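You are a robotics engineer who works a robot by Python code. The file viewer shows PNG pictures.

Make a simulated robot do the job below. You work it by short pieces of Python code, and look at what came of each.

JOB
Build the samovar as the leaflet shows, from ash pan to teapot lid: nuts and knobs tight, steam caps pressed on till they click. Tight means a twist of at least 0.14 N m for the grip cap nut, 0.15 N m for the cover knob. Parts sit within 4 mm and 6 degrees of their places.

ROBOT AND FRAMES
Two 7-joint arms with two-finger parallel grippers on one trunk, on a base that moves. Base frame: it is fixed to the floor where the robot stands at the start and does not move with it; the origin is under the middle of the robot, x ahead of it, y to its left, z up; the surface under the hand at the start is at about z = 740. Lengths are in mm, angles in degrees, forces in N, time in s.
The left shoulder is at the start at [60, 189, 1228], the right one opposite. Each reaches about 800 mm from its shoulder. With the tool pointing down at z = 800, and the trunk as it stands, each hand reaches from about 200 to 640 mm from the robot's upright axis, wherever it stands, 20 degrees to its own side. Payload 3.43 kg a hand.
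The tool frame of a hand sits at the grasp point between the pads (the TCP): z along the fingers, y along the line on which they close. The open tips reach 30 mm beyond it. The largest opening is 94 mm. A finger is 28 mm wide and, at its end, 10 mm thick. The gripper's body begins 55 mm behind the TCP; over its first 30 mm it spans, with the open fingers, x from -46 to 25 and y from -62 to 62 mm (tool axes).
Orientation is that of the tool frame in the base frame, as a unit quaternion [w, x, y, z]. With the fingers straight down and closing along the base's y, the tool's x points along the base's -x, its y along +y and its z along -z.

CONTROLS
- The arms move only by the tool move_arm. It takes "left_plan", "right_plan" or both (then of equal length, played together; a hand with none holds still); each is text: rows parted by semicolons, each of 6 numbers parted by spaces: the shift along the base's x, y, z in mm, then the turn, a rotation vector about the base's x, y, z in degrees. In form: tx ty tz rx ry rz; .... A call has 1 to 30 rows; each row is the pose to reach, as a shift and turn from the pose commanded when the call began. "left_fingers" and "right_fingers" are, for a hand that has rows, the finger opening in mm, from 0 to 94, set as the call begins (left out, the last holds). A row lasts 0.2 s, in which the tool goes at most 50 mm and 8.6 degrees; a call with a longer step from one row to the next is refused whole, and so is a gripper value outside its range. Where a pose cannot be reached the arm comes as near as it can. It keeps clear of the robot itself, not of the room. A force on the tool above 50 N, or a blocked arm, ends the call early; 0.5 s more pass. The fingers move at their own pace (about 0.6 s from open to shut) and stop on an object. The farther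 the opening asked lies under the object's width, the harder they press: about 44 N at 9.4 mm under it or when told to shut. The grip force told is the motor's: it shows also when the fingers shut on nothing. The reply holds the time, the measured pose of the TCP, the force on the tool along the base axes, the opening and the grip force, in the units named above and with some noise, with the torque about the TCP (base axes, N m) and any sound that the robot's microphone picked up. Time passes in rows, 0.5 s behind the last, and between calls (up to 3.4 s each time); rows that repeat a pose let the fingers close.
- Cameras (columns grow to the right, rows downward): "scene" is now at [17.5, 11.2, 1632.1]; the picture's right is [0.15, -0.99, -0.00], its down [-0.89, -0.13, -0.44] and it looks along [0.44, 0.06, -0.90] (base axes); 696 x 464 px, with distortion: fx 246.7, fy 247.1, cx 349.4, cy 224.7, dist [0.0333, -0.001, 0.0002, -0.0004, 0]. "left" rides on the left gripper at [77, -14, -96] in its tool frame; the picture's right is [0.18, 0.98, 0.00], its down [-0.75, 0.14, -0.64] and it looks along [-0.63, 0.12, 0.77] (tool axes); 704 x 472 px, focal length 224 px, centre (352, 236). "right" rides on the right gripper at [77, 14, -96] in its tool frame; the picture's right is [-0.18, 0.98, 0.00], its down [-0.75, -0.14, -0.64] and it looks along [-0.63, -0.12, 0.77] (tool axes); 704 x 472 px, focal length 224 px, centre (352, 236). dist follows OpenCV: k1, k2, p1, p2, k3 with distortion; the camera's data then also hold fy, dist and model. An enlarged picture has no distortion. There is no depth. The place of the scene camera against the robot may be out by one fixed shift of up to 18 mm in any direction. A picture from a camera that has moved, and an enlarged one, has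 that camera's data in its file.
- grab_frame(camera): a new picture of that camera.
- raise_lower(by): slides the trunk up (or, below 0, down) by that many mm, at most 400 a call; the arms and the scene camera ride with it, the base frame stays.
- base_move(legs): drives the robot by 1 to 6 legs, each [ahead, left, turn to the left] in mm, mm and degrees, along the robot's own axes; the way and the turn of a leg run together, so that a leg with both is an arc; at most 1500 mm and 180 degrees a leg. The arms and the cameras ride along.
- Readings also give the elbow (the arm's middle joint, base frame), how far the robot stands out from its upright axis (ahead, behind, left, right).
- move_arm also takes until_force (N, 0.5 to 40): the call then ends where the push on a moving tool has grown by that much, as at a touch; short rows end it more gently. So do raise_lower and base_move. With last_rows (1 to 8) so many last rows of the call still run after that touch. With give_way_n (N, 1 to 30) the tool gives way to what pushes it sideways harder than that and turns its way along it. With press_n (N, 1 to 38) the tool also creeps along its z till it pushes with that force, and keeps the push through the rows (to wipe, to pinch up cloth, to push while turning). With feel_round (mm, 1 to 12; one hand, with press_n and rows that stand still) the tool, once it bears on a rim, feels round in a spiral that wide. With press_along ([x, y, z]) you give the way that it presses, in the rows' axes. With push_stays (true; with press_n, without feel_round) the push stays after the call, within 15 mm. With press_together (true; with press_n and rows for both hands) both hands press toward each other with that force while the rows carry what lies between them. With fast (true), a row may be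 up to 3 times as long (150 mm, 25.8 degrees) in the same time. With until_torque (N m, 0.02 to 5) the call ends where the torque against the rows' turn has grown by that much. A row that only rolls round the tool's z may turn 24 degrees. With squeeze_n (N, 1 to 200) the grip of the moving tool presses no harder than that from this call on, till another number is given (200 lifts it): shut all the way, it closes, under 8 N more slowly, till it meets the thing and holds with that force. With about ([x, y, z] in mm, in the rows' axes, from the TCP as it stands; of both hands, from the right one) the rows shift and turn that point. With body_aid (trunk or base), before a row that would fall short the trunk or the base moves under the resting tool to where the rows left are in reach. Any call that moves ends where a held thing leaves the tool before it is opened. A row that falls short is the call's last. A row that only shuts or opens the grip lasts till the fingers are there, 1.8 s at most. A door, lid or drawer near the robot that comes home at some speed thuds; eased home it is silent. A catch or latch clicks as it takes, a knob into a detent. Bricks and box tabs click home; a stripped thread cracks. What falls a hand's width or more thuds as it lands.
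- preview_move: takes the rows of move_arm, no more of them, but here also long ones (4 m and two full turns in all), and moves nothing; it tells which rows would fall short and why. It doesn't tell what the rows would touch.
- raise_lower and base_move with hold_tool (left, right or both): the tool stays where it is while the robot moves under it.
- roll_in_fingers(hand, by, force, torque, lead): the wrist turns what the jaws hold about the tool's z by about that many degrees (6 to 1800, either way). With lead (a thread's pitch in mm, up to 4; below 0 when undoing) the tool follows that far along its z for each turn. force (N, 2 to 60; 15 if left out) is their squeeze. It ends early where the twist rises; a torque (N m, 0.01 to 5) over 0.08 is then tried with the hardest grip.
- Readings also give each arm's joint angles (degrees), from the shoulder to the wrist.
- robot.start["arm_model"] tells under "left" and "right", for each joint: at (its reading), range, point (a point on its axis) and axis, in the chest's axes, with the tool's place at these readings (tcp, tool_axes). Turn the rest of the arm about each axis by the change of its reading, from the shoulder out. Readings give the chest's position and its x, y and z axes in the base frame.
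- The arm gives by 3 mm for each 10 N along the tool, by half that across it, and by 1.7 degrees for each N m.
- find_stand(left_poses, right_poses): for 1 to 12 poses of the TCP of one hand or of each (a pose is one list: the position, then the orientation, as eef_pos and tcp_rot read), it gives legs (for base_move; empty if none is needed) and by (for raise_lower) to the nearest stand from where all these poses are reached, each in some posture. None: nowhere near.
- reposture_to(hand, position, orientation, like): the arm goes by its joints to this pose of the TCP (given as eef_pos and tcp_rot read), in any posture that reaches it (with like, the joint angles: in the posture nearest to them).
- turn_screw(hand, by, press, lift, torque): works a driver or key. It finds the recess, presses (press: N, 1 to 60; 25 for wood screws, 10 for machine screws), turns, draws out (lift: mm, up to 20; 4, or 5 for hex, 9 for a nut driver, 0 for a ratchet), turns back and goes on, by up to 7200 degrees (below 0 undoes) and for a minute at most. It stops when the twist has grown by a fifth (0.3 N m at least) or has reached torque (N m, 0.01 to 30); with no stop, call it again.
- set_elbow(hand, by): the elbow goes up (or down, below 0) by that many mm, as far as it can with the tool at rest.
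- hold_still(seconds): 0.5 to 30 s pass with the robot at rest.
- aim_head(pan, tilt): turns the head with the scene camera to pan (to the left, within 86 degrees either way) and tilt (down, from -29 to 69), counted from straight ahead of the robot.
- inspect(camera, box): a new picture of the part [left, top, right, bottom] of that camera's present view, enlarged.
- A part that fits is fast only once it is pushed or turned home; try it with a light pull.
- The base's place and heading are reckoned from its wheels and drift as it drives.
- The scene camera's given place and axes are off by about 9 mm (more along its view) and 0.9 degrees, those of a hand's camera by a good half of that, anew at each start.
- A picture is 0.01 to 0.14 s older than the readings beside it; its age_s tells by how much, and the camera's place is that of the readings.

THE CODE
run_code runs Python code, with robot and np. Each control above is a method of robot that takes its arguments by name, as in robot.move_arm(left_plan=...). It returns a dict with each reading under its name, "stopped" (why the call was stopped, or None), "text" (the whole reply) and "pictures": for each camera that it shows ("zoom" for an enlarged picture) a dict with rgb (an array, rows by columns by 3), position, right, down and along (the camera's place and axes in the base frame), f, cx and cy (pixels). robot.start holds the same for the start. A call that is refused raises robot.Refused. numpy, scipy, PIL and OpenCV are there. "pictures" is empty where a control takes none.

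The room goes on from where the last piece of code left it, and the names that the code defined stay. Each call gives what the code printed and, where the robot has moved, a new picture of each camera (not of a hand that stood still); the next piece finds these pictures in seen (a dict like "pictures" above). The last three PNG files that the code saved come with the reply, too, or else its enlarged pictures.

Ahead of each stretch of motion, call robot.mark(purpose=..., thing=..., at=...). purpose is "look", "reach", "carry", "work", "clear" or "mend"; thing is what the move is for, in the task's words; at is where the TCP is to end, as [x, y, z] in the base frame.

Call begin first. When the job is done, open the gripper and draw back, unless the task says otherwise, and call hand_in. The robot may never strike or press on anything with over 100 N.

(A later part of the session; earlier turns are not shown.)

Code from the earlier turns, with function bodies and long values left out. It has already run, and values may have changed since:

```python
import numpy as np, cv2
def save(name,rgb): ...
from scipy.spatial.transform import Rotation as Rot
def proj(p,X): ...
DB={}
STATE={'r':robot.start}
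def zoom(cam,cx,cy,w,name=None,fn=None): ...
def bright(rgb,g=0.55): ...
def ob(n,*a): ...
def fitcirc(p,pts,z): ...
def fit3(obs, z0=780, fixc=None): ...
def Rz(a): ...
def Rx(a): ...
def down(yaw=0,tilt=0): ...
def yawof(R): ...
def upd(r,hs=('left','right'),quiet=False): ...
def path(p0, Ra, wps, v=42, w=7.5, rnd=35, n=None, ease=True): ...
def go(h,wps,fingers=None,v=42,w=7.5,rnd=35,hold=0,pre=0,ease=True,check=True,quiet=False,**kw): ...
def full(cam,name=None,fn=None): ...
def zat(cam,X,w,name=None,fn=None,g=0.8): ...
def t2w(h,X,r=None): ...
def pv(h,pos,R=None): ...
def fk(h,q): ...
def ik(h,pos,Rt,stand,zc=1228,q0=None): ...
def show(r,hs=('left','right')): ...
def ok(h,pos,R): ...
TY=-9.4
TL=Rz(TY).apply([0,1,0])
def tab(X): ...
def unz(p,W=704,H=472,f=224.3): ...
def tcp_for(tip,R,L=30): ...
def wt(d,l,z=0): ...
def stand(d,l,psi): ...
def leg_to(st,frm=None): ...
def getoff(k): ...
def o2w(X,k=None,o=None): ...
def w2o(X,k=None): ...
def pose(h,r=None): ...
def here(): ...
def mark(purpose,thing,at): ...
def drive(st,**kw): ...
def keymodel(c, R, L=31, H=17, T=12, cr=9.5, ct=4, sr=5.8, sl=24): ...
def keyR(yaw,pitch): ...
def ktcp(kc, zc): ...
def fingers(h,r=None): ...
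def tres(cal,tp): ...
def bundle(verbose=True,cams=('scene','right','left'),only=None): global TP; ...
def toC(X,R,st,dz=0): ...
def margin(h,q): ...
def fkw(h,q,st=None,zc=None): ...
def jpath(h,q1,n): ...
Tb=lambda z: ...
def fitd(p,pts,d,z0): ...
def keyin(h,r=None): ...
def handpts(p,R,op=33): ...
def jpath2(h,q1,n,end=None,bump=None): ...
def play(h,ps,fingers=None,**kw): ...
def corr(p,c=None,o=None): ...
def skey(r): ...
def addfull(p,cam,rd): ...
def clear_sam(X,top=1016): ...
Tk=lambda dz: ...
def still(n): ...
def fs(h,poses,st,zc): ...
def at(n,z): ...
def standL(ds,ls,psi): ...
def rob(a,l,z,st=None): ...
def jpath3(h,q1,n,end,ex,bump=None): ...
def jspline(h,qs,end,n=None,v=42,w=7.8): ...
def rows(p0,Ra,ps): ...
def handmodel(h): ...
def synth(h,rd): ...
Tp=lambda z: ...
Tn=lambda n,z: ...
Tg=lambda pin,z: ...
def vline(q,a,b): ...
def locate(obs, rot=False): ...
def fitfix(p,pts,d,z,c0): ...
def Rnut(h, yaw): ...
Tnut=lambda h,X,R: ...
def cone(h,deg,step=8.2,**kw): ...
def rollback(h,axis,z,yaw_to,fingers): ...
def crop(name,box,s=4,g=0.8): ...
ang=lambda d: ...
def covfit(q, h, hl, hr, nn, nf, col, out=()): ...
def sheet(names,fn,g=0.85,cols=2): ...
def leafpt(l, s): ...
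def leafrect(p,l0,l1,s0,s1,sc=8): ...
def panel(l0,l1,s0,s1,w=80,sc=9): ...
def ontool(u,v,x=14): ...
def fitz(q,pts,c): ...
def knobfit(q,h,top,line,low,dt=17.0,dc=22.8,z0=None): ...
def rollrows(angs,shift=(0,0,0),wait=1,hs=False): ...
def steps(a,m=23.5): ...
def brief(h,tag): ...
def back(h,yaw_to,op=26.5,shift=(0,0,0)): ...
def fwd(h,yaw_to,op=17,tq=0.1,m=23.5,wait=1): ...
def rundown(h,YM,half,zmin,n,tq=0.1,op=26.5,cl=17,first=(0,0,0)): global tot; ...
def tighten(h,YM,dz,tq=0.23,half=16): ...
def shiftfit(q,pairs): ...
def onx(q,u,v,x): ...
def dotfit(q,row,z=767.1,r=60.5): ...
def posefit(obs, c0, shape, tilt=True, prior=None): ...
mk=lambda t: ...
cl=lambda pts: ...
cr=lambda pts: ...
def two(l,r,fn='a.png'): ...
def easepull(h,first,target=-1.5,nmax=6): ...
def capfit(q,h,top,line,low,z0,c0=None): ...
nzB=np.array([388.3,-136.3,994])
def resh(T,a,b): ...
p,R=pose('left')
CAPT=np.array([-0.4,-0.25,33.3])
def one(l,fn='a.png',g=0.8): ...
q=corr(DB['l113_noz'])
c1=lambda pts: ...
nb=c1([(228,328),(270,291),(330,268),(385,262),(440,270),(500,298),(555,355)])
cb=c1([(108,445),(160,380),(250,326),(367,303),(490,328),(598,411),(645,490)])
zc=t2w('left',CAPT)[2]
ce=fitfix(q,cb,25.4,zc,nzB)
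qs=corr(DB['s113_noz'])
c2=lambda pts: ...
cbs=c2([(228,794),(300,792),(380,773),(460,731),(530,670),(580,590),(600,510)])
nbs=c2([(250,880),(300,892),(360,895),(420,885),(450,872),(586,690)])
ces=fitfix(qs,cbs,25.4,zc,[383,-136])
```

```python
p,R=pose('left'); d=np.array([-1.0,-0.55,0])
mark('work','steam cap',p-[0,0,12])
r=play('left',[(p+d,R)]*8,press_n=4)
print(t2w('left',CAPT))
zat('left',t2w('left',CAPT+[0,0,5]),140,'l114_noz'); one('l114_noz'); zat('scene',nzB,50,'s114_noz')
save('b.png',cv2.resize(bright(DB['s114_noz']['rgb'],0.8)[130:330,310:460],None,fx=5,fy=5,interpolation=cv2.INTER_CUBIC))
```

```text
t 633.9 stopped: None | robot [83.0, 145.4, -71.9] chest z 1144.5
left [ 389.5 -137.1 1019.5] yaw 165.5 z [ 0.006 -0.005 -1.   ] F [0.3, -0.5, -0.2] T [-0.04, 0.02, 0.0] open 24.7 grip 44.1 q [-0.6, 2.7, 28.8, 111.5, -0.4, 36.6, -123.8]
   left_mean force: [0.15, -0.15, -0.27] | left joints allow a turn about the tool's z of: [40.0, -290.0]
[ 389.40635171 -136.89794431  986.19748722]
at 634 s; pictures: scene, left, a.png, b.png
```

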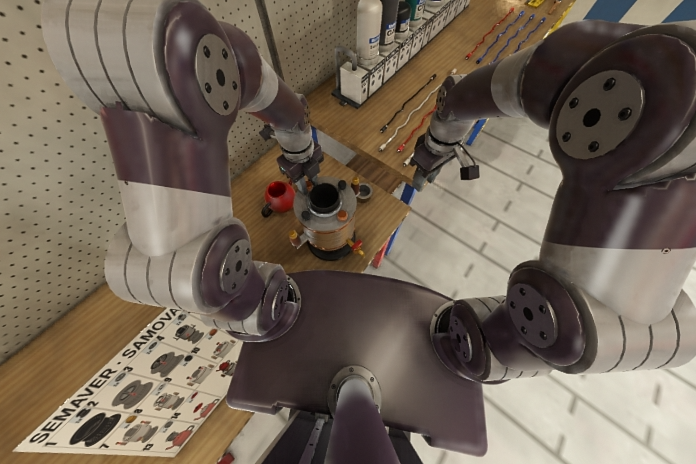

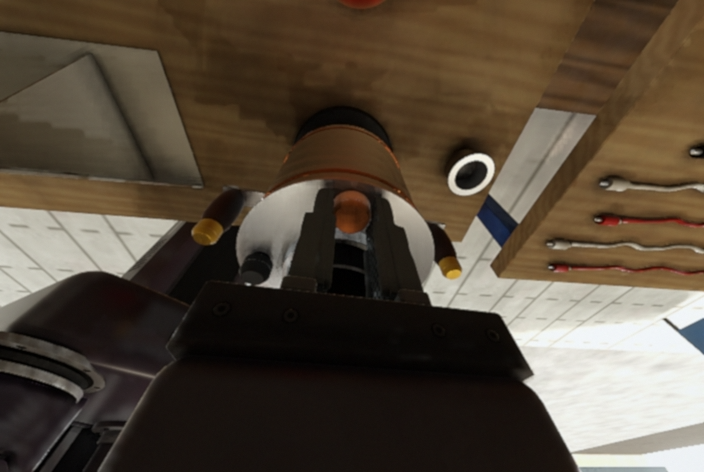

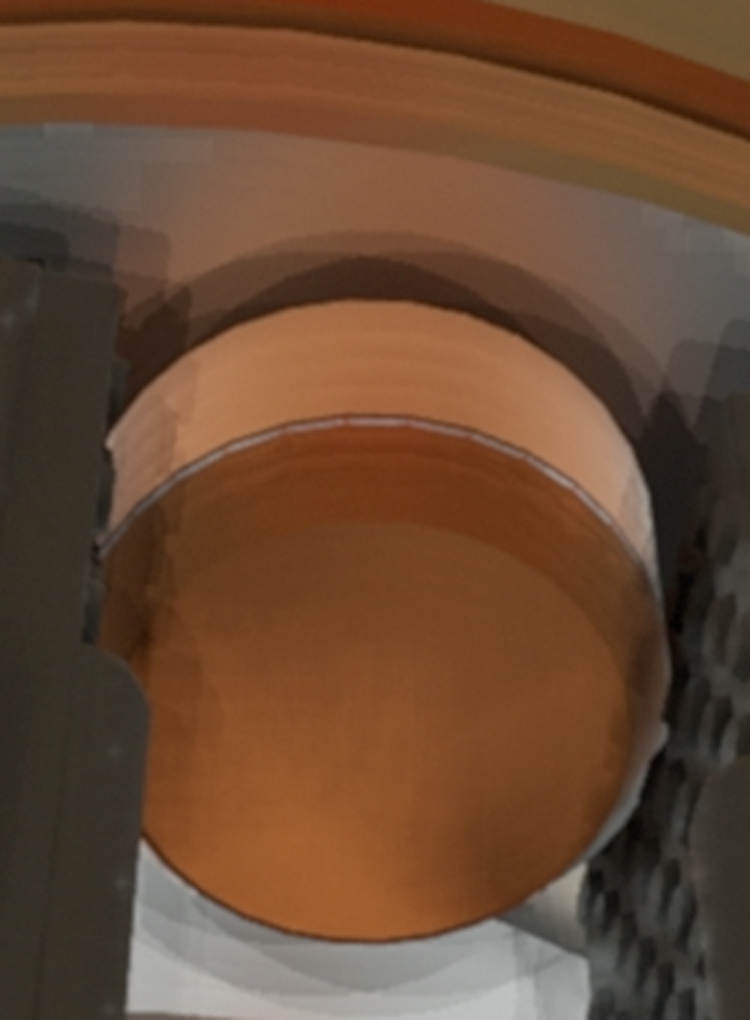

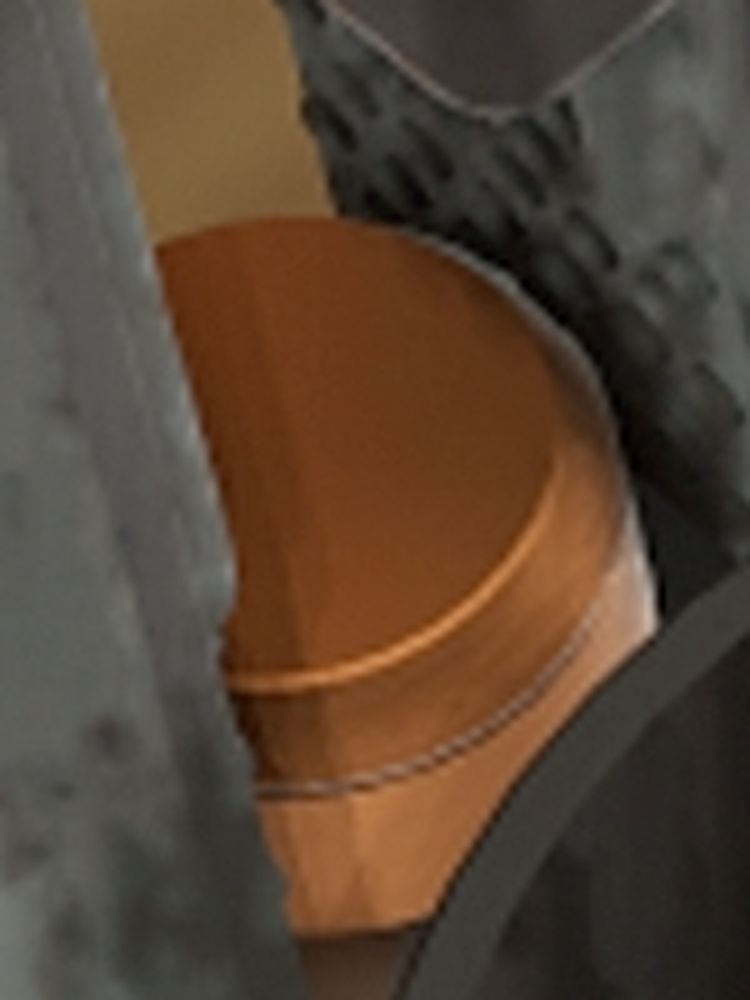

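```python
p,R=pose('left')
r=play('left',[(p,R)]*7,press_n=12)
print(t2w('left',CAPT),r.get('heard'))
if r.get('heard'): r=easepull('left',4.0,target=-1.0)
zat('left',t2w('left',CAPT+[0,0,5]),140,'l115_noz'); one('l115_noz')
```

```text
t 635.5 stopped: None | robot [83.0, 145.4, -71.9] chest z 1142.8
left [ 388.7 -136.2 1016.9] yaw 165.5 z [ 0.007 -0.007 -1.   ] F [0.2, 2.2, 12.5] T [0.09, 0.04, 0.0] open 24.7 grip 43.6 q [-0.6, 3.1, 29.0, 111.4, -0.4, 36.1, -123.8]
   left_mean force: [-0.09, 1.24, 10.37] | left joints allow a turn about the tool's z of: [40.0, -290.0] | heard: snap
[ 388.63032135 -136.10382963  983.59695666] snap
dz 4.0 [ 388.7 -136.2 1016.9] [-0.21, 0.37, -0.62] [-0.8, 0.2, -0.6] None
dz 0.3 [ 388.8 -136.2 1016.9] [-0.33, 0.25, -0.75] [-0.4, -0.2, -1.1] None
dz 0.3 [ 389.  -135.8 1016.9] [-1.06, -1.63, -0.99] [-0.5, -2.3, -1.8] None
at 639 s; pictures: scene, a.png
```

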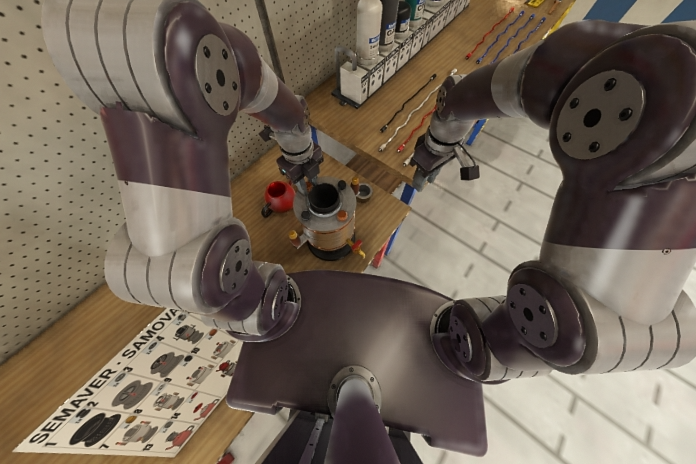

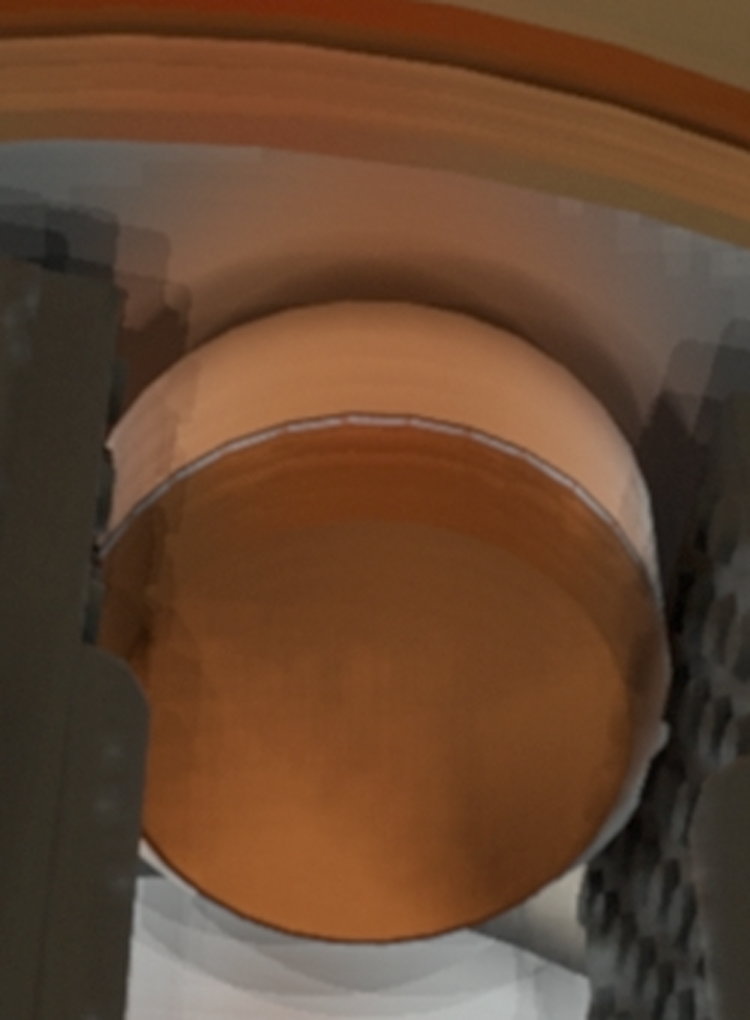

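```python
cr=np.array([391,675,770.]); ld=np.array([534.6,585,755])
for nm,X in (('crown',cr),('lid',ld)):
  for k,p in DB.items():
    if 'cam' not in p: continue
    q=corr(p); uv=proj(q,X)[0]; H,W=p['rgb'].shape[:2]; dist=np.linalg.norm(q['position']-X)
    if 0<uv[0]<W and 0<uv[1]<H and np.dot(X-q['position'],q['along'])>0: print(nm,k,uv.round(),'px/mm',round(p['f']/dist,2),q['position'].round())
sheet(['l1_crown','r10_lid','r10_pot','r3_strainer'],'a.png')
print(proj(corr(full('scene')),cr),proj(corr(full('left')),cr))
```

```text
crown l_corner [229. 256.] px/mm 1.46 [ 349.  366. 1122.]
crown l1_crown [259. 167.] px/mm 1.74 [ 456.  368. 1163.]
crown l1_full [586.  43.] px/mm 0.45 [ 456.  368. 1163.]
crown s_leg [650.  73.] px/mm 2.5 [  16.   15. 1631.]
lid l1_full [465. 137.] px/mm 0.48 [ 456.  368. 1163.]
lid r10_lid [543. 195.] px/mm 1.42 [ 446.  -36. 1148.]
lid s2_key [311. 365.] px/mm 2.6 [ 208.  489. 1636.]
lid r20_body [695. 467.] px/mm 0.51 [ 186. -305. 1159.]
lid l25_leaf [588. 397.] px/mm 0.96 [ 167.  124. 1208.]
[[108.80863426 525.17201605]] [[-177.39091124  162.21283749]]
at 639 s; pictures: a.png
```

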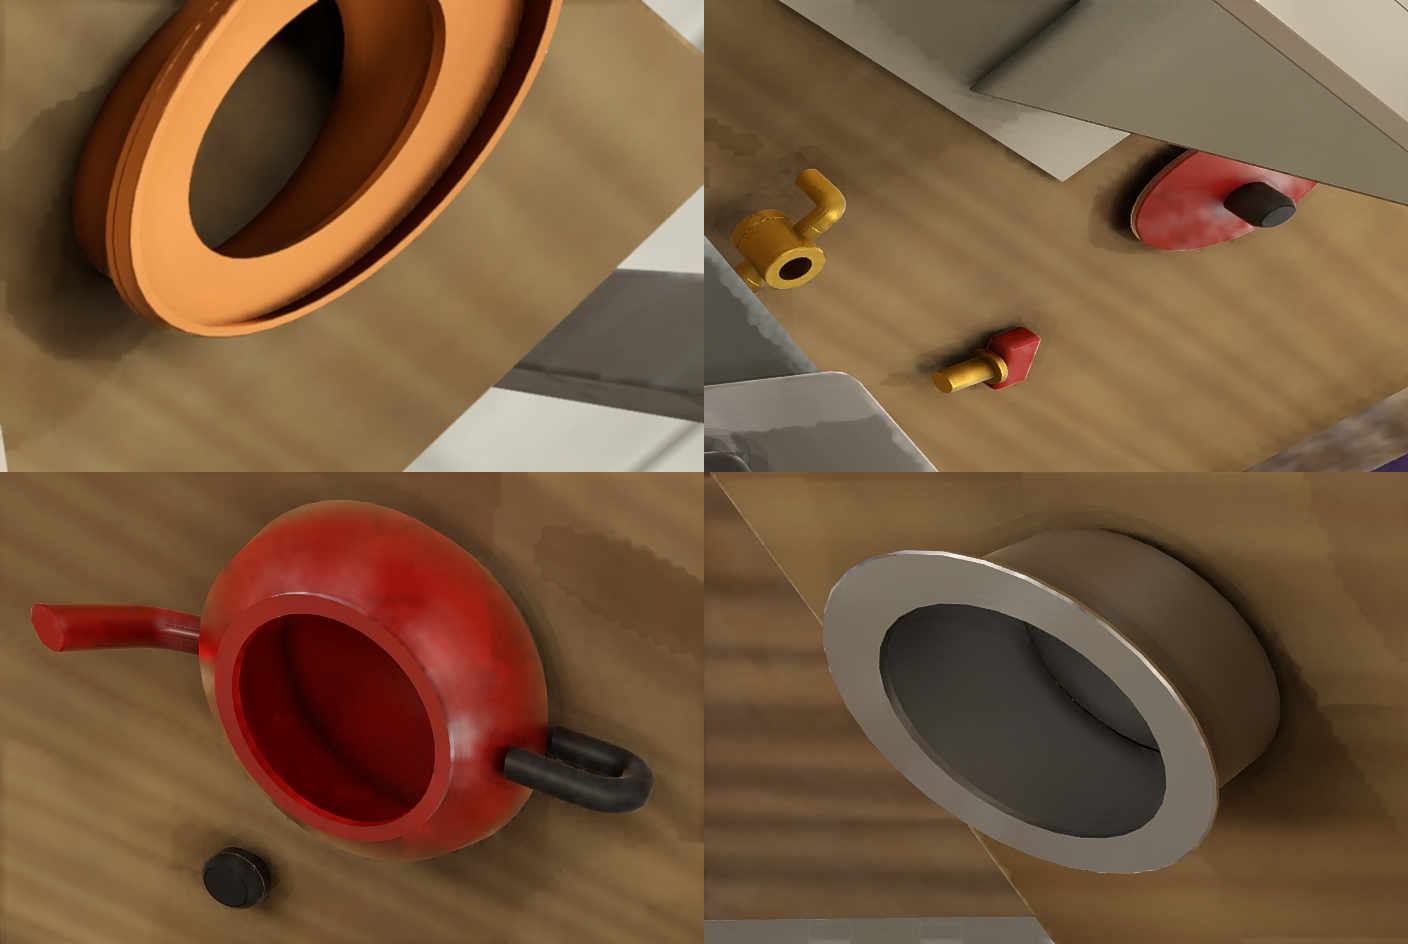

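```python
sheet(['l_corner','s_leg','s2_key','l25_leaf'],'a.png')
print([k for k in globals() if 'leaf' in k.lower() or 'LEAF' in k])
f=corr(full('scene'))
def lr(name,l0,l1,s0,s1,sc): return leafrect(DB[name],l0,l1,s0,s1,sc)
save('b.png',lr('l25_leaf',175,600,0,200,3))
save('c.png',np.hstack([panel(526,598,15,105,120),panel(458,530,15,105,110)]))
```

```text
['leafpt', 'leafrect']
at 639 s; pictures: a.png, b.png, c.png
```

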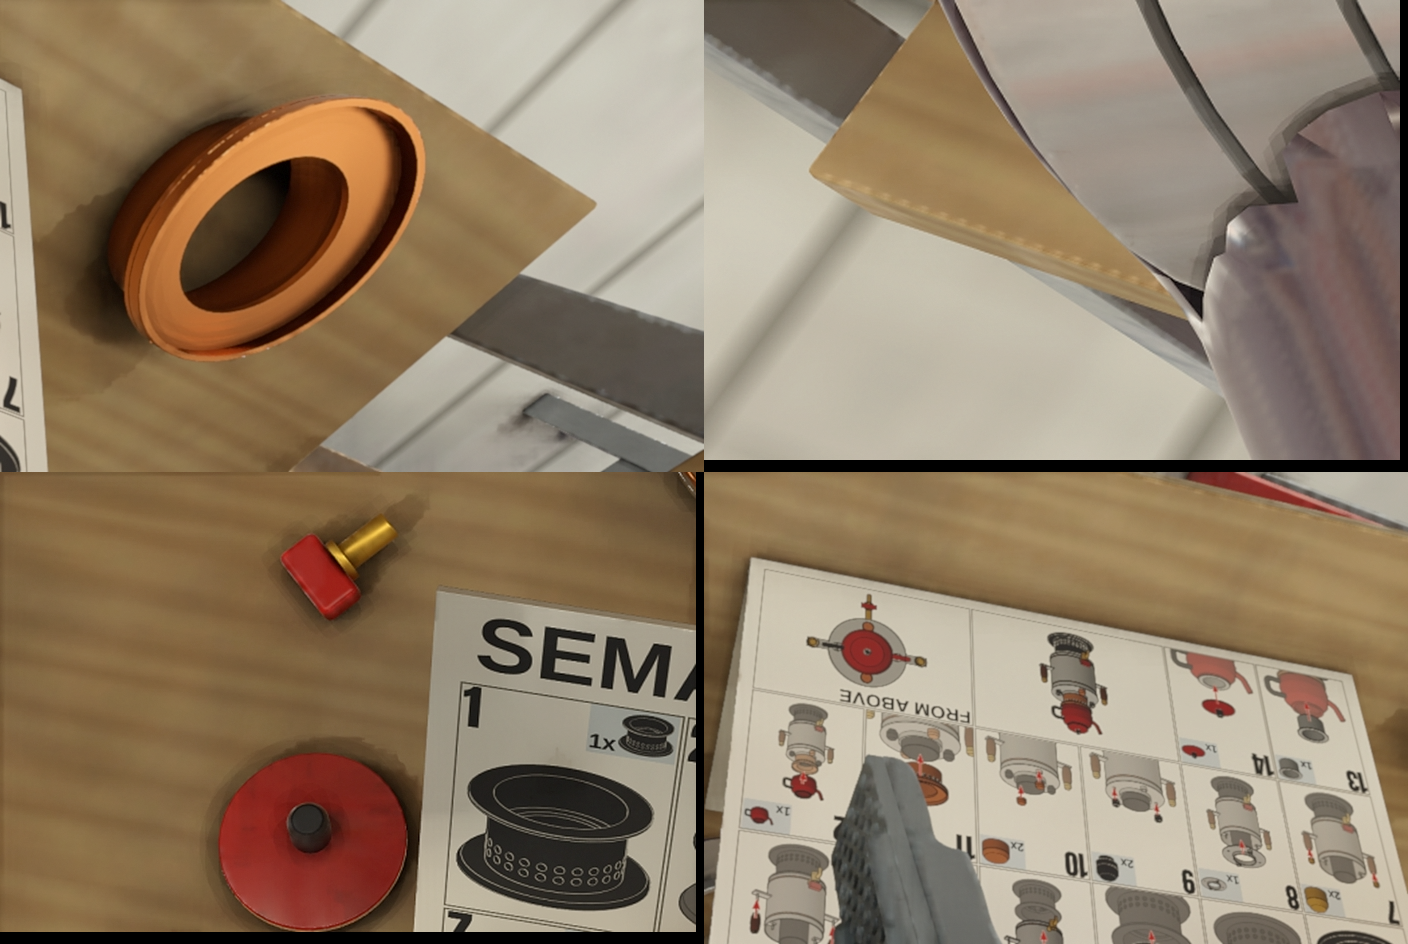

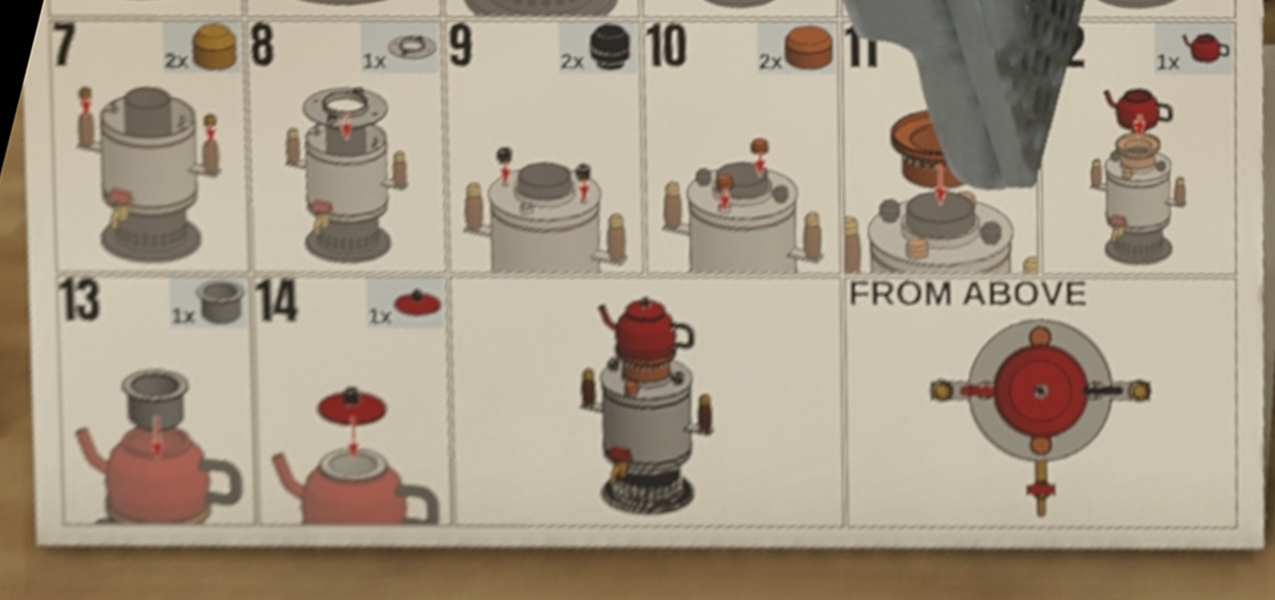

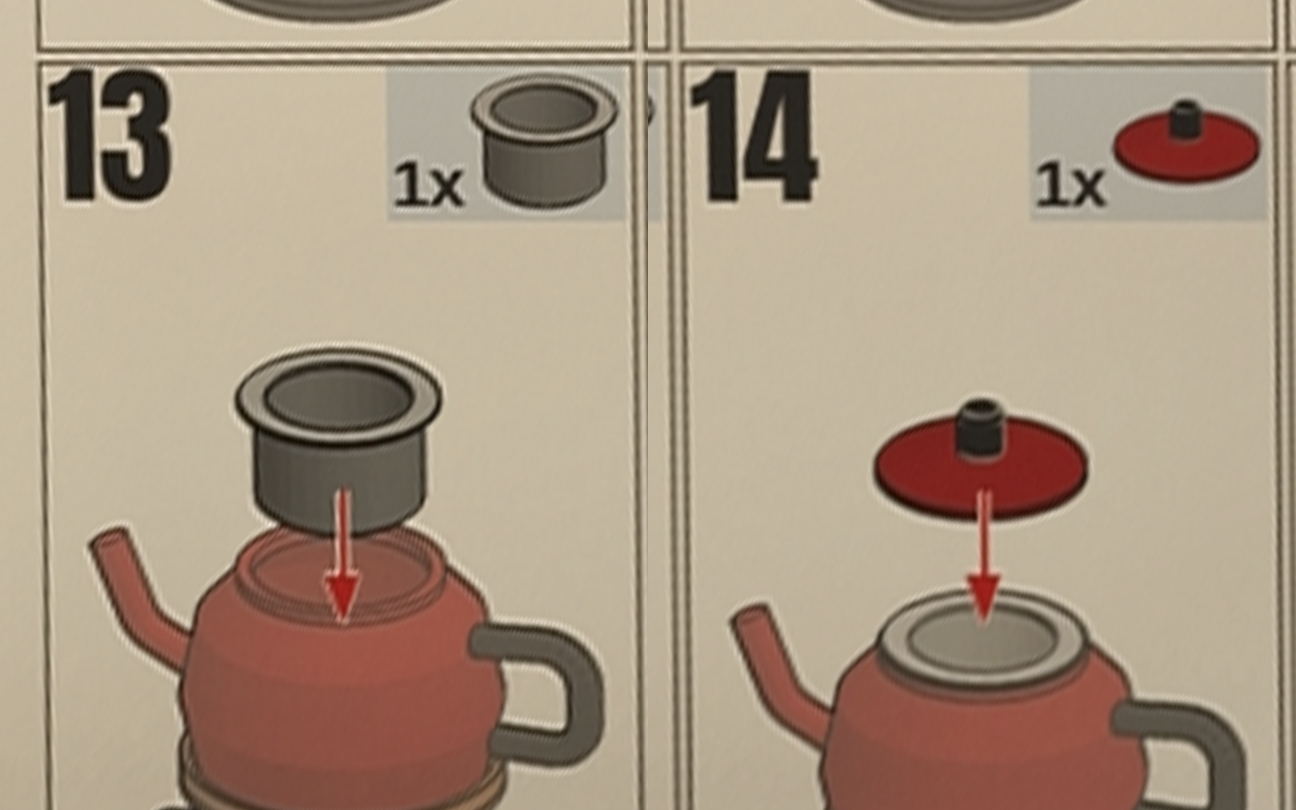

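```python
h0=here(); print(h0)
crc=np.array([391,675,0.]); S=np.array([326.8,-120.5,0])
def lean(yaw,az,deg): # top of the hand leans toward azimuth az
    ax=np.array([-np.sin(np.radians(az)),np.cos(np.radians(az)),0]); return Rot.from_rotvec(ax*np.radians(deg))*down(yaw)
poses={'crown':('left',crc-43.5*TL+[0,0,797],down(TY)),'crown_up':('left',crc-43.5*TL+[0,0,1100],down(TY)),
 'mid':('left',wt(480,273,1110),down(TY)),'crown_on':('left',S-43.5*TL+[0,0,1055],down(TY)),'crown_hov':('left',S-43.5*TL+[0,0,1100],down(TY)),
 'pot':('left',np.array([563,-160,843.]),down(-90)),'pot_hov':('left',S+[0,0,1170],down(-90)),
 'lid':('left',np.array([534.6,585+8,785.]),lean(TY-90,TY+90,15)),'lid_hov':('left',S+[0,0,1200],lean(TY-90,TY+90,15)),
 'strL':('left',np.array([307,-325,804.]),down(-90)),'strR':('right',np.array([307,-325,804.]),down(-20)),'strR_hov':('right',S+[0,0,1200],down(-20))}
for hd in (-50,-44):
  for zc in (1230,1290):
    print('heading',hd,'chest',zc)
    for k,(h,X,R) in poses.items(): print('  ',k,*ik(h,X,R,(h0[0],h0[1],hd),zc))
```

```text
(np.float64(85.96489941394145), np.float64(147.96072303857548), np.float64(-69.71978089458749))
heading -50 chest 1230
   crown [124.  70.  20.  72.  -0.  18. -83.] 0.0
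   crown_up [124.  24.  20.  88.  -0.  47. -83.] 0.0
   mid [ 42.  -1.  20. 130.  -0.  31.  -2.] 0.0
   crown_on [-32.  26.  20.  99.   0.  36.  73.] 0.0
   crown_hov [-32.  20.  20.  97.   0.  43.  73.] 0.0
   pot [ -3.  69.  20.  58.   0.  33. -38.] 0.0
   pot_hov [-30.   6.  20. 103.   0.  52. -10.] 0.0
   lid [ 107.   86.   18.   36.    7.   53. -161.] 0.0
   lid_hov [-27.  -5.  21. 111.   9.  40. -29.] 0.0
   strL [-36. 106. -12.  32.   0.  53.  -4.] 3.1
   strR [ -7.  72.  20.  65.   0.  24. -23.] 0.0
   strR_hov [-34.  22. -12. 116.   0.  53.   4.] 7.0
heading -50 chest 1290
   crown [124.  82.  20.  60.  -0.  18. -83.] 0.0
   crown_up [124.  32.  20.  90.  -0.  38. -83.] 0.0
   mid [ 42.  11.  20. 132.  -0.  17.  -2.] 0.0
   crown_on [-32.  34.  20.  99.   0.  27.  73.] 0.0
   crown_hov [-32.  28.  20.  99.   0.  33.  73.] 0.0
   pot [ -3.  81.  20.  46.   0.  34. -38.] 0.0
   pot_hov [-30.  13.  20. 107.   0.  40. -10.] 0.0
   lid [ 107.  112.  -12.   40.    7.   53. -161.] 4.1
   lid_hov [-27.   0.  24. 115.  12.  28. -33.] 0.0
   strL [-36. 117. -12.  20.   0.  53.  -4.] 21.4
   strR [ -7.  83.  20.  52.   0.  25. -23.] 0.0
   strR_hov [-34.  11.  20. 102.   0.  47.   4.] 0.0
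heading -44 chest 1230
   crown [116.  69.  20.  77.  -0.  14. -81.] 0.0
   crown_up [116.  22.  20.  93.  -0.  45. -81.] 0.0
   mid [ 33.   1.  20. 127.  -0.  32.   2.] 0.0
   crown_on [-37.  28.  20.  94.   0.  38.  72.] 0.0
   crown_hov [-37.  23.  20.  92.   0.  45.  72.] 0.0
   pot [ -9.  73.  20.  49.   0.  39. -37.] 0.0
   pot_hov [-35.   9.  20.  98.   0.  53. -11.] 0.0
   lid [  99.   83.   21.   40.    8.   50. -160.] 0.0
   lid_hov [-32.  -2.  21. 106.   9.  41. -29.] 0.0
   strL [-41. 107. -12.  30.   0.  53.  -5.] 17.3
   strR [ -0.  70.  20.  71.  -0.  19. -24.] 0.0
   strR_hov [-28.  19. -12. 120.   0.  53.   4.] 2.5
heading -44 chest 1290
   crown [116.  80.  20.  65.  -0.  15. -81.] 0.0
   crown_up [116.  30.  20.  95.  -0.  36. -81.] 0.0
   mid [ 33.  12.  20. 130.  -0.  18.   2.] 0.0
   crown_on [-38.  37.  20.  93.   0.  30.  72.] 0.0
   crown_hov [-37.  30.  20.  94.   0.  36.  72.] 0.0
   pot [ -9.  85.  20.  35.   0.  41. -37.] 0.0
   pot_hov [-35.  16.  20. 102.   0.  42. -11.] 0.0
   lid [  99.  103.    6.   31.    8.   53. -160.] 0.0
   lid_hov [-32.   4.  24. 111.  12.  29. -33.] 0.0
   strL [-41. 117. -12.  20.   0.  52.  -5.] 36.1
   strR [ -0.  81.  20.  60.  -0.  20. -24.] 0.0
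   strR_hov [-28.   8.  20. 107.   0.  45.   4.] 0.0
at 639 s; pictures: none, as the robot has not moved
```

```python
p,R=pose('left')
mark('clear','steam cap',p+[20,5,50])
go('left',[(p+[0,0,26],R),(p+[22,8,52],Rz(12)*R)],fingers=44,pre=3,rnd=10,v=25)
zat('left',[340,-122,1000],330,'l116_top','a.png')
zat('scene',[327,-121,990],117,'s116_top','b.png'); zat('right',[327,-121,990],230,'r116_top','c.png')
```

```text
t 641.6 stopped: None | robot [83.0, 145.4, -71.9] chest z 1144.0
left [ 411.6 -127.6 1068.9] yaw 177.2 z [ 0.002 -0.006 -1.   ] F [-0.5, 0.4, 0.2] T [0.0, 0.01, 0.01] open 43.7 grip 0.0 q [3.8, -1.3, 24.0, 110.9, 0.1, 46.1, -116.8]
   left joints allow a turn about the tool's z of: [50.0, -280.0]
at 642 s; pictures: scene, left, a.png, b.png, c.png
```

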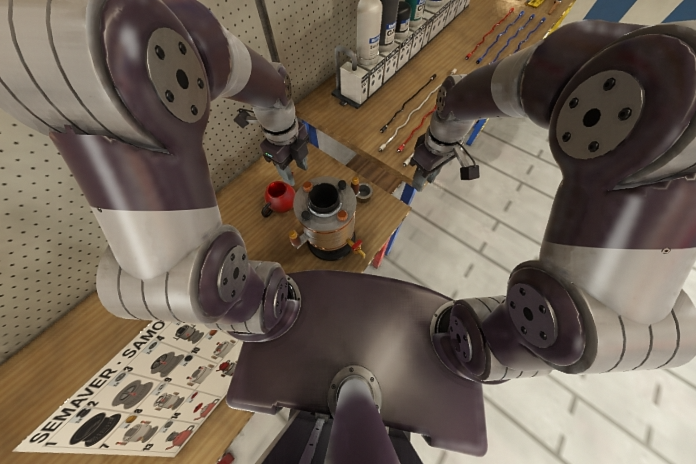

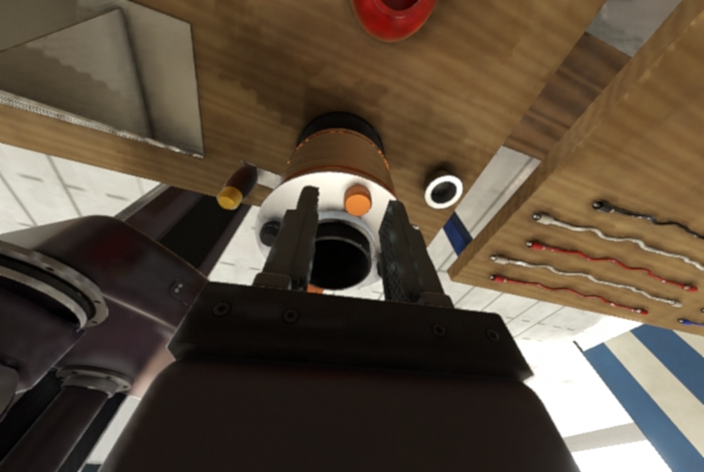

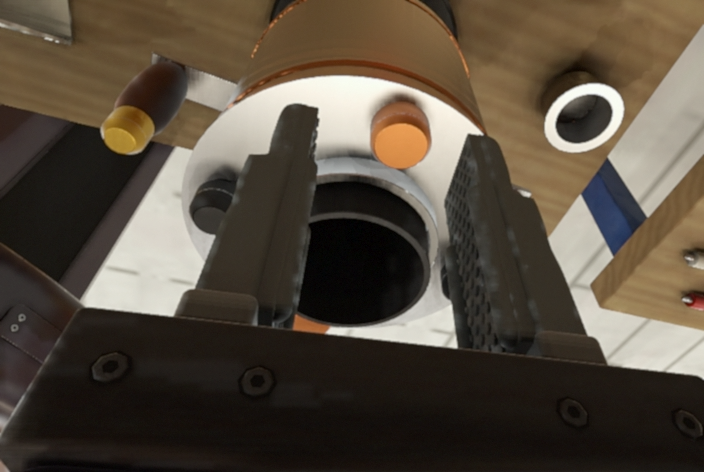

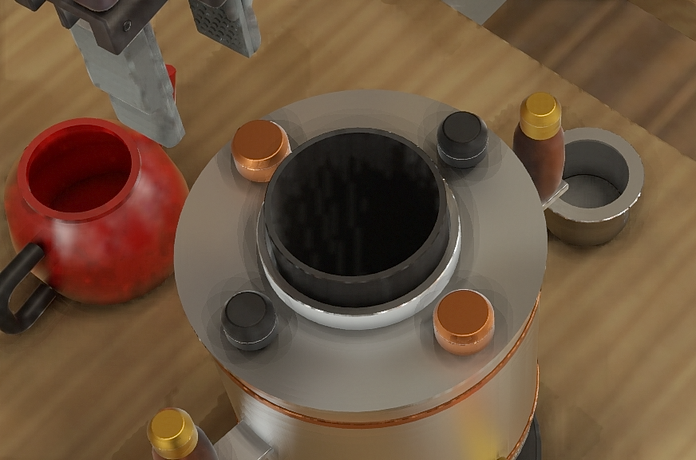

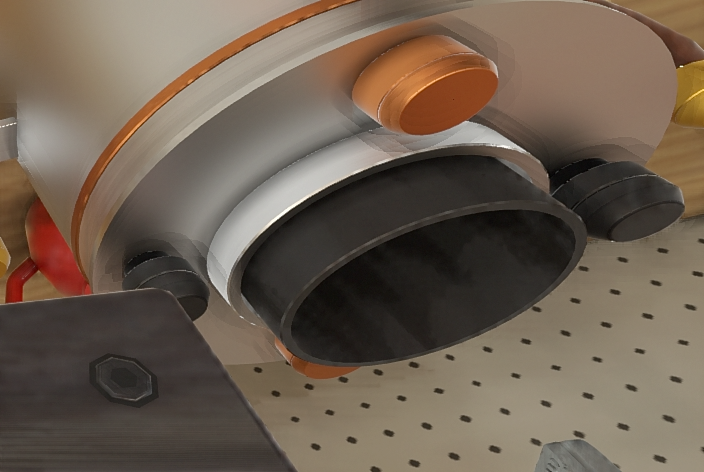

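```python
p,R=pose('left'); pr0=pose('right')
mark('reach','crown',crc-43.5*TL+[0,0,797])
upd(robot.raise_lower(by=120))
r=robot.base_move(legs=[[0,0,24.7]],hold_tool='right'); upd(r); print(here(),r['text'][-200:])
zat('scene',[327,-121,990],117,'s117_top','b.png'); zat('right',[327,-121,990],230,'r117_top','c.png')
```

```text
t 643.6 stopped: None | robot [83.0, 145.4, -71.9] chest z 1262.8
left [ 411.5 -127.3 1187.7] yaw 177.0 z [ 0.002 -0.006 -1.   ] F [0.2, -1.2, 0.6] T [0.0, 0.01, 0.04] open 43.7 grip 0.0 q [3.8, -1.1, 23.7, 110.9, 0.0, 46.2, -116.8]
right [ 125.  -260.7 1178.6] yaw -24.1 z [ 0.003  0.004 -1.   ] F [-0.2, 0.4, -0.3] T [0.04, 0.02, 0.02] open 29.3 grip 0.0 q [-13.8, 6.1, 23.2, 103.4, 0.5, 47.4, -32.3]
t 647.6 stopped: None | robot [82.9, 144.8, -46.8] chest z 1262.5
left [ 496.7   37.2 1189.6] yaw -157.7 z [ 0.002 -0.002 -1.   ] F [-0.1, 0.3, 0.9] T [0.05, 0.0, 0.0] open 43.7 grip 0.0 q [3.8, -1.2, 23.7, 110.9, 0.0, 46.3, -116.8]
right [ 128.5 -260.2 1180.8] yaw -23.6 z [ 0.006  0.001 -1.   ] F [-0.6, -0.6, -0.3] T [0.0, 0.01, -0.01] open 29.3 grip 0.0 q [16.0, -8.6, 26.1, 119.7, 0.5, 42.7, -37.4]
(np.float64(85.79290855436987), np.float64(147.25331993975288), np.float64(-44.519780894587484)) 8]
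stands out: [425.0, 255.0, 311.0, 316.0]
chest position: [83.6, 146.2, 1262.5]
chest axes: [[0.6833, -0.7301, -0.0007], [0.7301, 0.6833, 0.0001], [0.0004, -0.0006, 1.0]]
head pan, tilt: [8.4, 63.8]
at 648 s; pictures: scene, right, left, b.png, c.png
```

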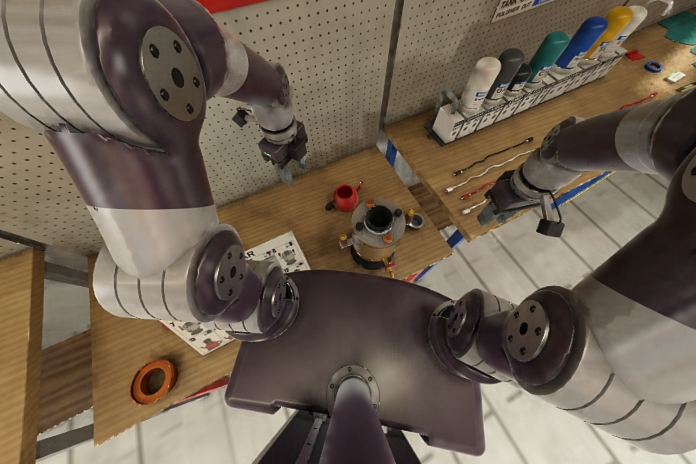

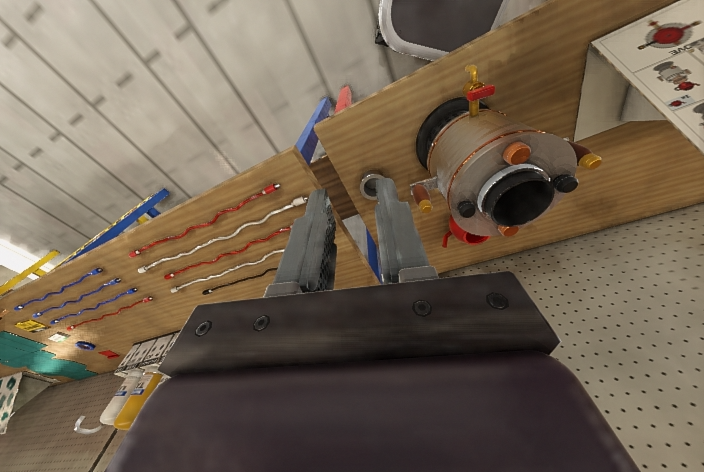

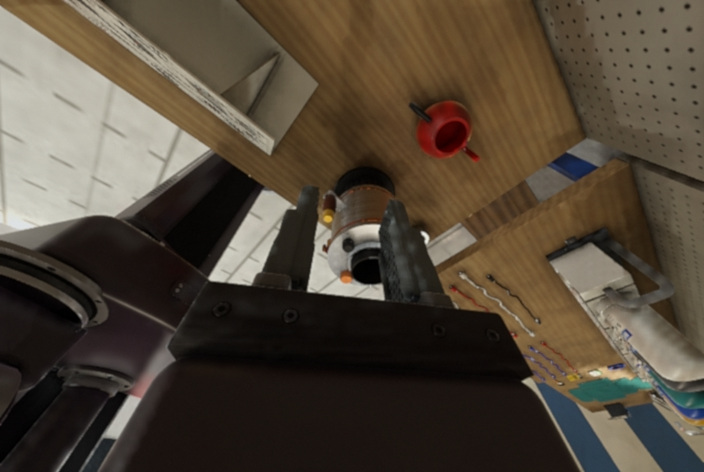

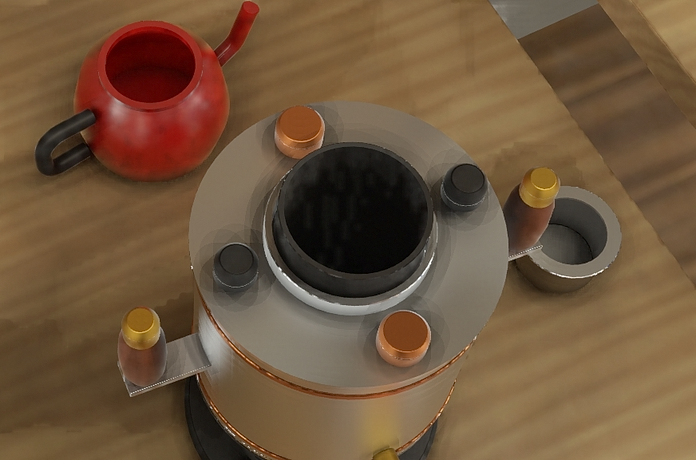

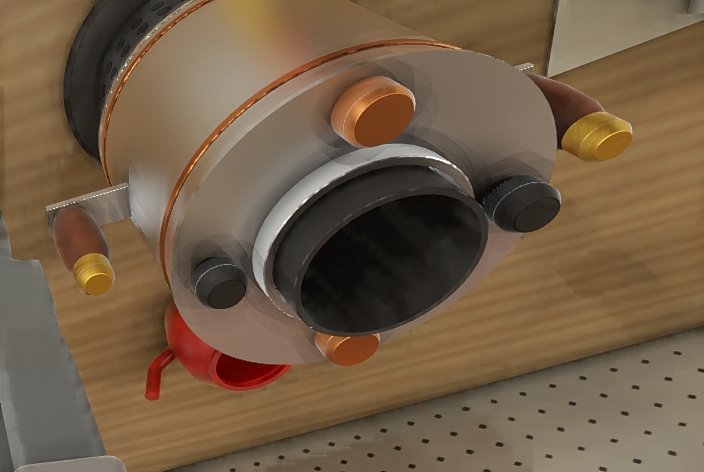

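```python
ob('kTL','s116_top',(247,308),'r116_top',(645,218),'s117_top',(235,259),'r117_top',(536,214),'l116_top',(210,218))
ob('kTR','s116_top',(462,127),'s117_top',(466,179),'r117_top',(226,294))
ob('cTF','s116_top',(464,310),'r116_top',(447,100),'s117_top',(405,331),'r117_top',(384,120))
ob('cTB','s116_top',(258,141),'s117_top',(299,125),'l116_top',(402,147))
ob('nTL','s116_top',(173,423),'s117_top',(140,320),'r117_top',(612,146),'l116_top',(125,139))
ob('nTR','s116_top',(541,103),'s117_top',(543,179),'r117_top',(97,284))
ob('spout','s117_top',(250,7),'r117_top',(152,397))
P=bundle(only=['kTL','kTR','cTF','cTB','nTL','nTR','spout','lid'])
print(here())
zat('scene',[391,675,770],90,'s117_crown','a.png',g=0.8)
zoom('left',443,130,130,'l117_pot'); save('b.png',bright(DB['l117_pot']['rgb'],0.8))
```

```text
scene [-6.19  2.06  2.5  -0.66 -0.05 -0.07]
right [-0.33 -0.81  1.35 -0.15 -0.45 -0.15]
left [-1.29 -4.67 -5.22  0.13  0.42 -0.14]
tool pts [ 24.  -64.4  39.4  21.6  13.   29.8   0.9] res 0.46
{(187.8, 477.0, -9.0): [2.07, -1.8, 0.57], (-188.4, -54.5, -10.5): [5.5, -4.23, 1.0], (-214.3, -46.4, -10.6): [6.11, -4.08, 0.87], (55.2, -70.4, 15.3): [4.21, 2.09, 0.55], (83.1, 145.5, -72.0): [3.1, 2.67, 2.25], (82.9, 144.8, -46.8): [2.51, 3.58, 1.94]}
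{'cTB': [388.8, -137.1, 997.5], 'cTF': [264.7, -104.3, 998.8], 'kTL': [344.1, -58.4, 1003.9], 'kTR': [309.4, -182.4, 1004.6], 'lid': [534.9, 585.3, 771.9], 'nTL': [357.6, -9.6, 969.9], 'nTR': [295.1, -232.6, 971.2], 'spout': [562.8, -248.7, 812.6]}
rms 0.78 [(('kTL', 'l116_top'), [5.1, 0.1]), (('pinL2', 's8_body'), [3.7, 3.2]), (('nozF', 'l1_cover'), [1.9, 3.6])]
(np.float64(85.41307548613982), np.float64(148.3838283142848), np.float64(-44.857070736122125))
at 648 s; pictures: a.png, b.png
```

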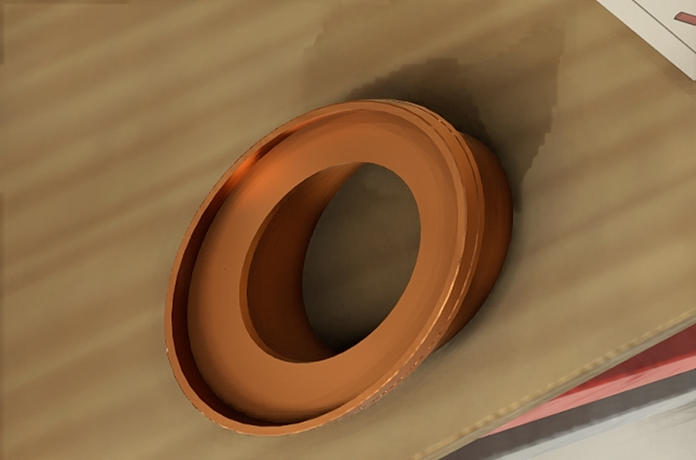

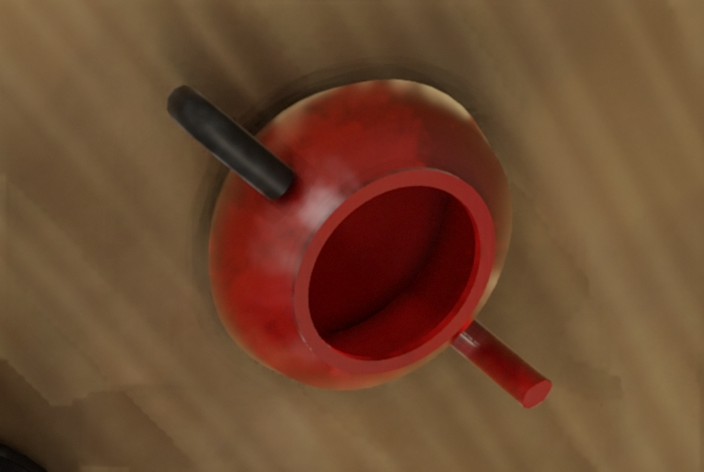

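```python
qs=corr(DB['s117_crown']); qa=corr(DB['l_corner']); qb=corr(DB['l1_crown'])
rim=[(qs,[(165,335),(172,275),(205,198),(255,140),(310,110),(360,101),(410,112),(450,152),(466,210),(455,280),(415,355),(355,410),(270,435),(215,420),(178,380)]),
     (qa,[(128,295),(145,235),(190,175),(255,128),(330,101),(380,100),(415,125),(425,165),(405,225),(355,285),(290,335),(215,361),(160,350)])]
hole=[(qs,[(239,292),(250,245),(280,200),(320,171),(360,162),(400,177),(420,220),(412,270),(380,325),(335,357),(300,362),(260,345)]),
      (qa,[(179,272),(195,230),(235,188),(280,162),(320,157),(345,178),(345,215),(315,260),(265,297),(220,312),(190,302)]),
      (qb,[(189,200),(205,120),(250,50),(300,8),(443,20),(425,95),(380,165),(310,232),(245,259),(205,245)])]
print('rim',fit3(rim,782)); print('hole',fit3(hole,774))
for o in rim: print(fitcirc(*o,782))
foot=[(qs,[(480,140),(505,170),(513,210),(505,260),(480,305),(445,343)]),(qa,[(108,245),(120,205),(160,158),(215,125),(112,275)]),(qb,[(73,200),(90,130),(130,65),(80,250)])]
c=fit3(rim,782)[0]
print('foot',[fitcirc(o[0],o[1],740) for o in foot])
infoot=[(qs,[(303,275),(312,235),(335,195),(360,168),(308,315),(330,345)])]
print('inner foot',fitcirc(*infoot[0],740))
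print(fitz(qs,[(188,315),(195,265),(220,205),(196,360),(230,402),(275,420),(320,415)],c[:2]))
```

```text
rim (array([382.4, 681.8, 778.9, 115.2]), 3.21)
hole (array([381. , 678.3, 776.1,  68.2]), 2.97)
(array([382.1, 680.9]), np.float64(113.1), np.float64(1.26))
(array([381.6, 677.8]), np.float64(116.0), np.float64(1.78))
foot [(array([379.7, 675.3]), np.float64(87.0), np.float64(0.36)), (array([381.2, 670.7]), np.float64(83.8), np.float64(0.42)), (array([383.1, 671.8]), np.float64(84.8), np.float64(0.29))]
inner foot (array([379.8, 676. ]), np.float64(78.1), np.float64(0.19))
(array([774.2, 105.4]), np.float64(0.95))
at 648 s; pictures: none, as the robot has not moved
```

```python
p,R=pose('left'); y0=yawof(R); print(y0)
crc=np.array([381.5,677.5,0]); Rcr=down(TY); hov=crc-44*TL+[0,0,838]
wps=[(wt(520,270,1170),down(y0+30)),(wt(470,520,1140),down(y0+85)),(wt(310,690,1010),down(TY-15)),(hov+[0,0,40],Rcr),(hov,Rcr)]
ps=path(p,R,wps,rnd=80); print(len(ps),[clear_sam(handpts(a,b,46),1016)[1] for a,b in ps])
print(robot.preview_move(left_plan=rows(p,R,ps))['text'],pv('left',hov-[0,0,42],Rcr))
def armclear(h,ps):
    out=[]; q0=np.array(STATE['r'][h+'_joint angles']); zc=STATE['r']['chest position'][2]; st=here()
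    for a,b in ps:
        q0,e=ik(h,a,b,st,zc,q0.astype(float)); pts=fk(h,q0)[2]; W=Rz(st[2]).apply(pts)+[st[0],st[1],zc]
        seg=np.concatenate([np.linspace(W[i],W[i+1],8) for i in range(1,6)]); out.append((int(q0[0]),)+clear_sam(seg,1016))
    return out
print(armclear('left',ps))
```

```text
-158.0213093899078
24 [132, 124, 142, 137, 133, 129, 124, 120, 116, 109, 105, 95, 56, 48, 39, 42, 67, 72, 75, 73, 62, 51, 41, 35]
every row is in reach every row is in reach
[(7, 347, 267), (14, 363, 262), (22, 378, 255), (29, 378, 271), (35, 378, 270), (42, 378, 266), (49, 378, 264), (56, 378, 265), (62, 378, 244), (68, 378, 245), (74, 378, 244), (80, 378, 225), (85, 378, 208), (90, 378, 177), (96, 378, 133), (101, 378, 144), (106, 378, 159), (110, 378, 172), (113, 378, 178), (115, 378, 173), (117, 378, 159), (118, 378, 149), (119, 378, 146), (119, 378, 136)]
at 648 s; pictures: scene
```

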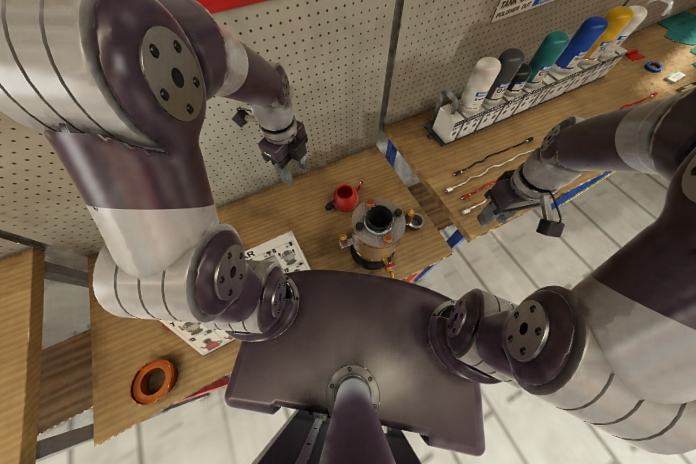

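```python
mark('reach','crown',hov-[0,0,42])
go('left',wps,fingers=48,rnd=80)
zat('left',crc+[0,0,770],260,'l118_crown','a.png',g=0.8)
zat('left',[535,585,760],130,'l118_lid','b.png',g=0.8)
```

```text
Traceback (most recent call last):
  File "code248", line 2, in <module>
    go('left',wps,fingers=48,rnd=80)
    ~~^^^^^^^^^^^^^^^^^^^^^^^^^^^^^^
  File "code13", line 58, in go
    return upd(robot.move_arm(**a,**kw),(h,),quiet)
               ~~~~~~~~~~~~~~^^^^^^^^^^
Refused: row 21 steps farther than a row can; nothing moved
at 648 s; pictures: scene
```

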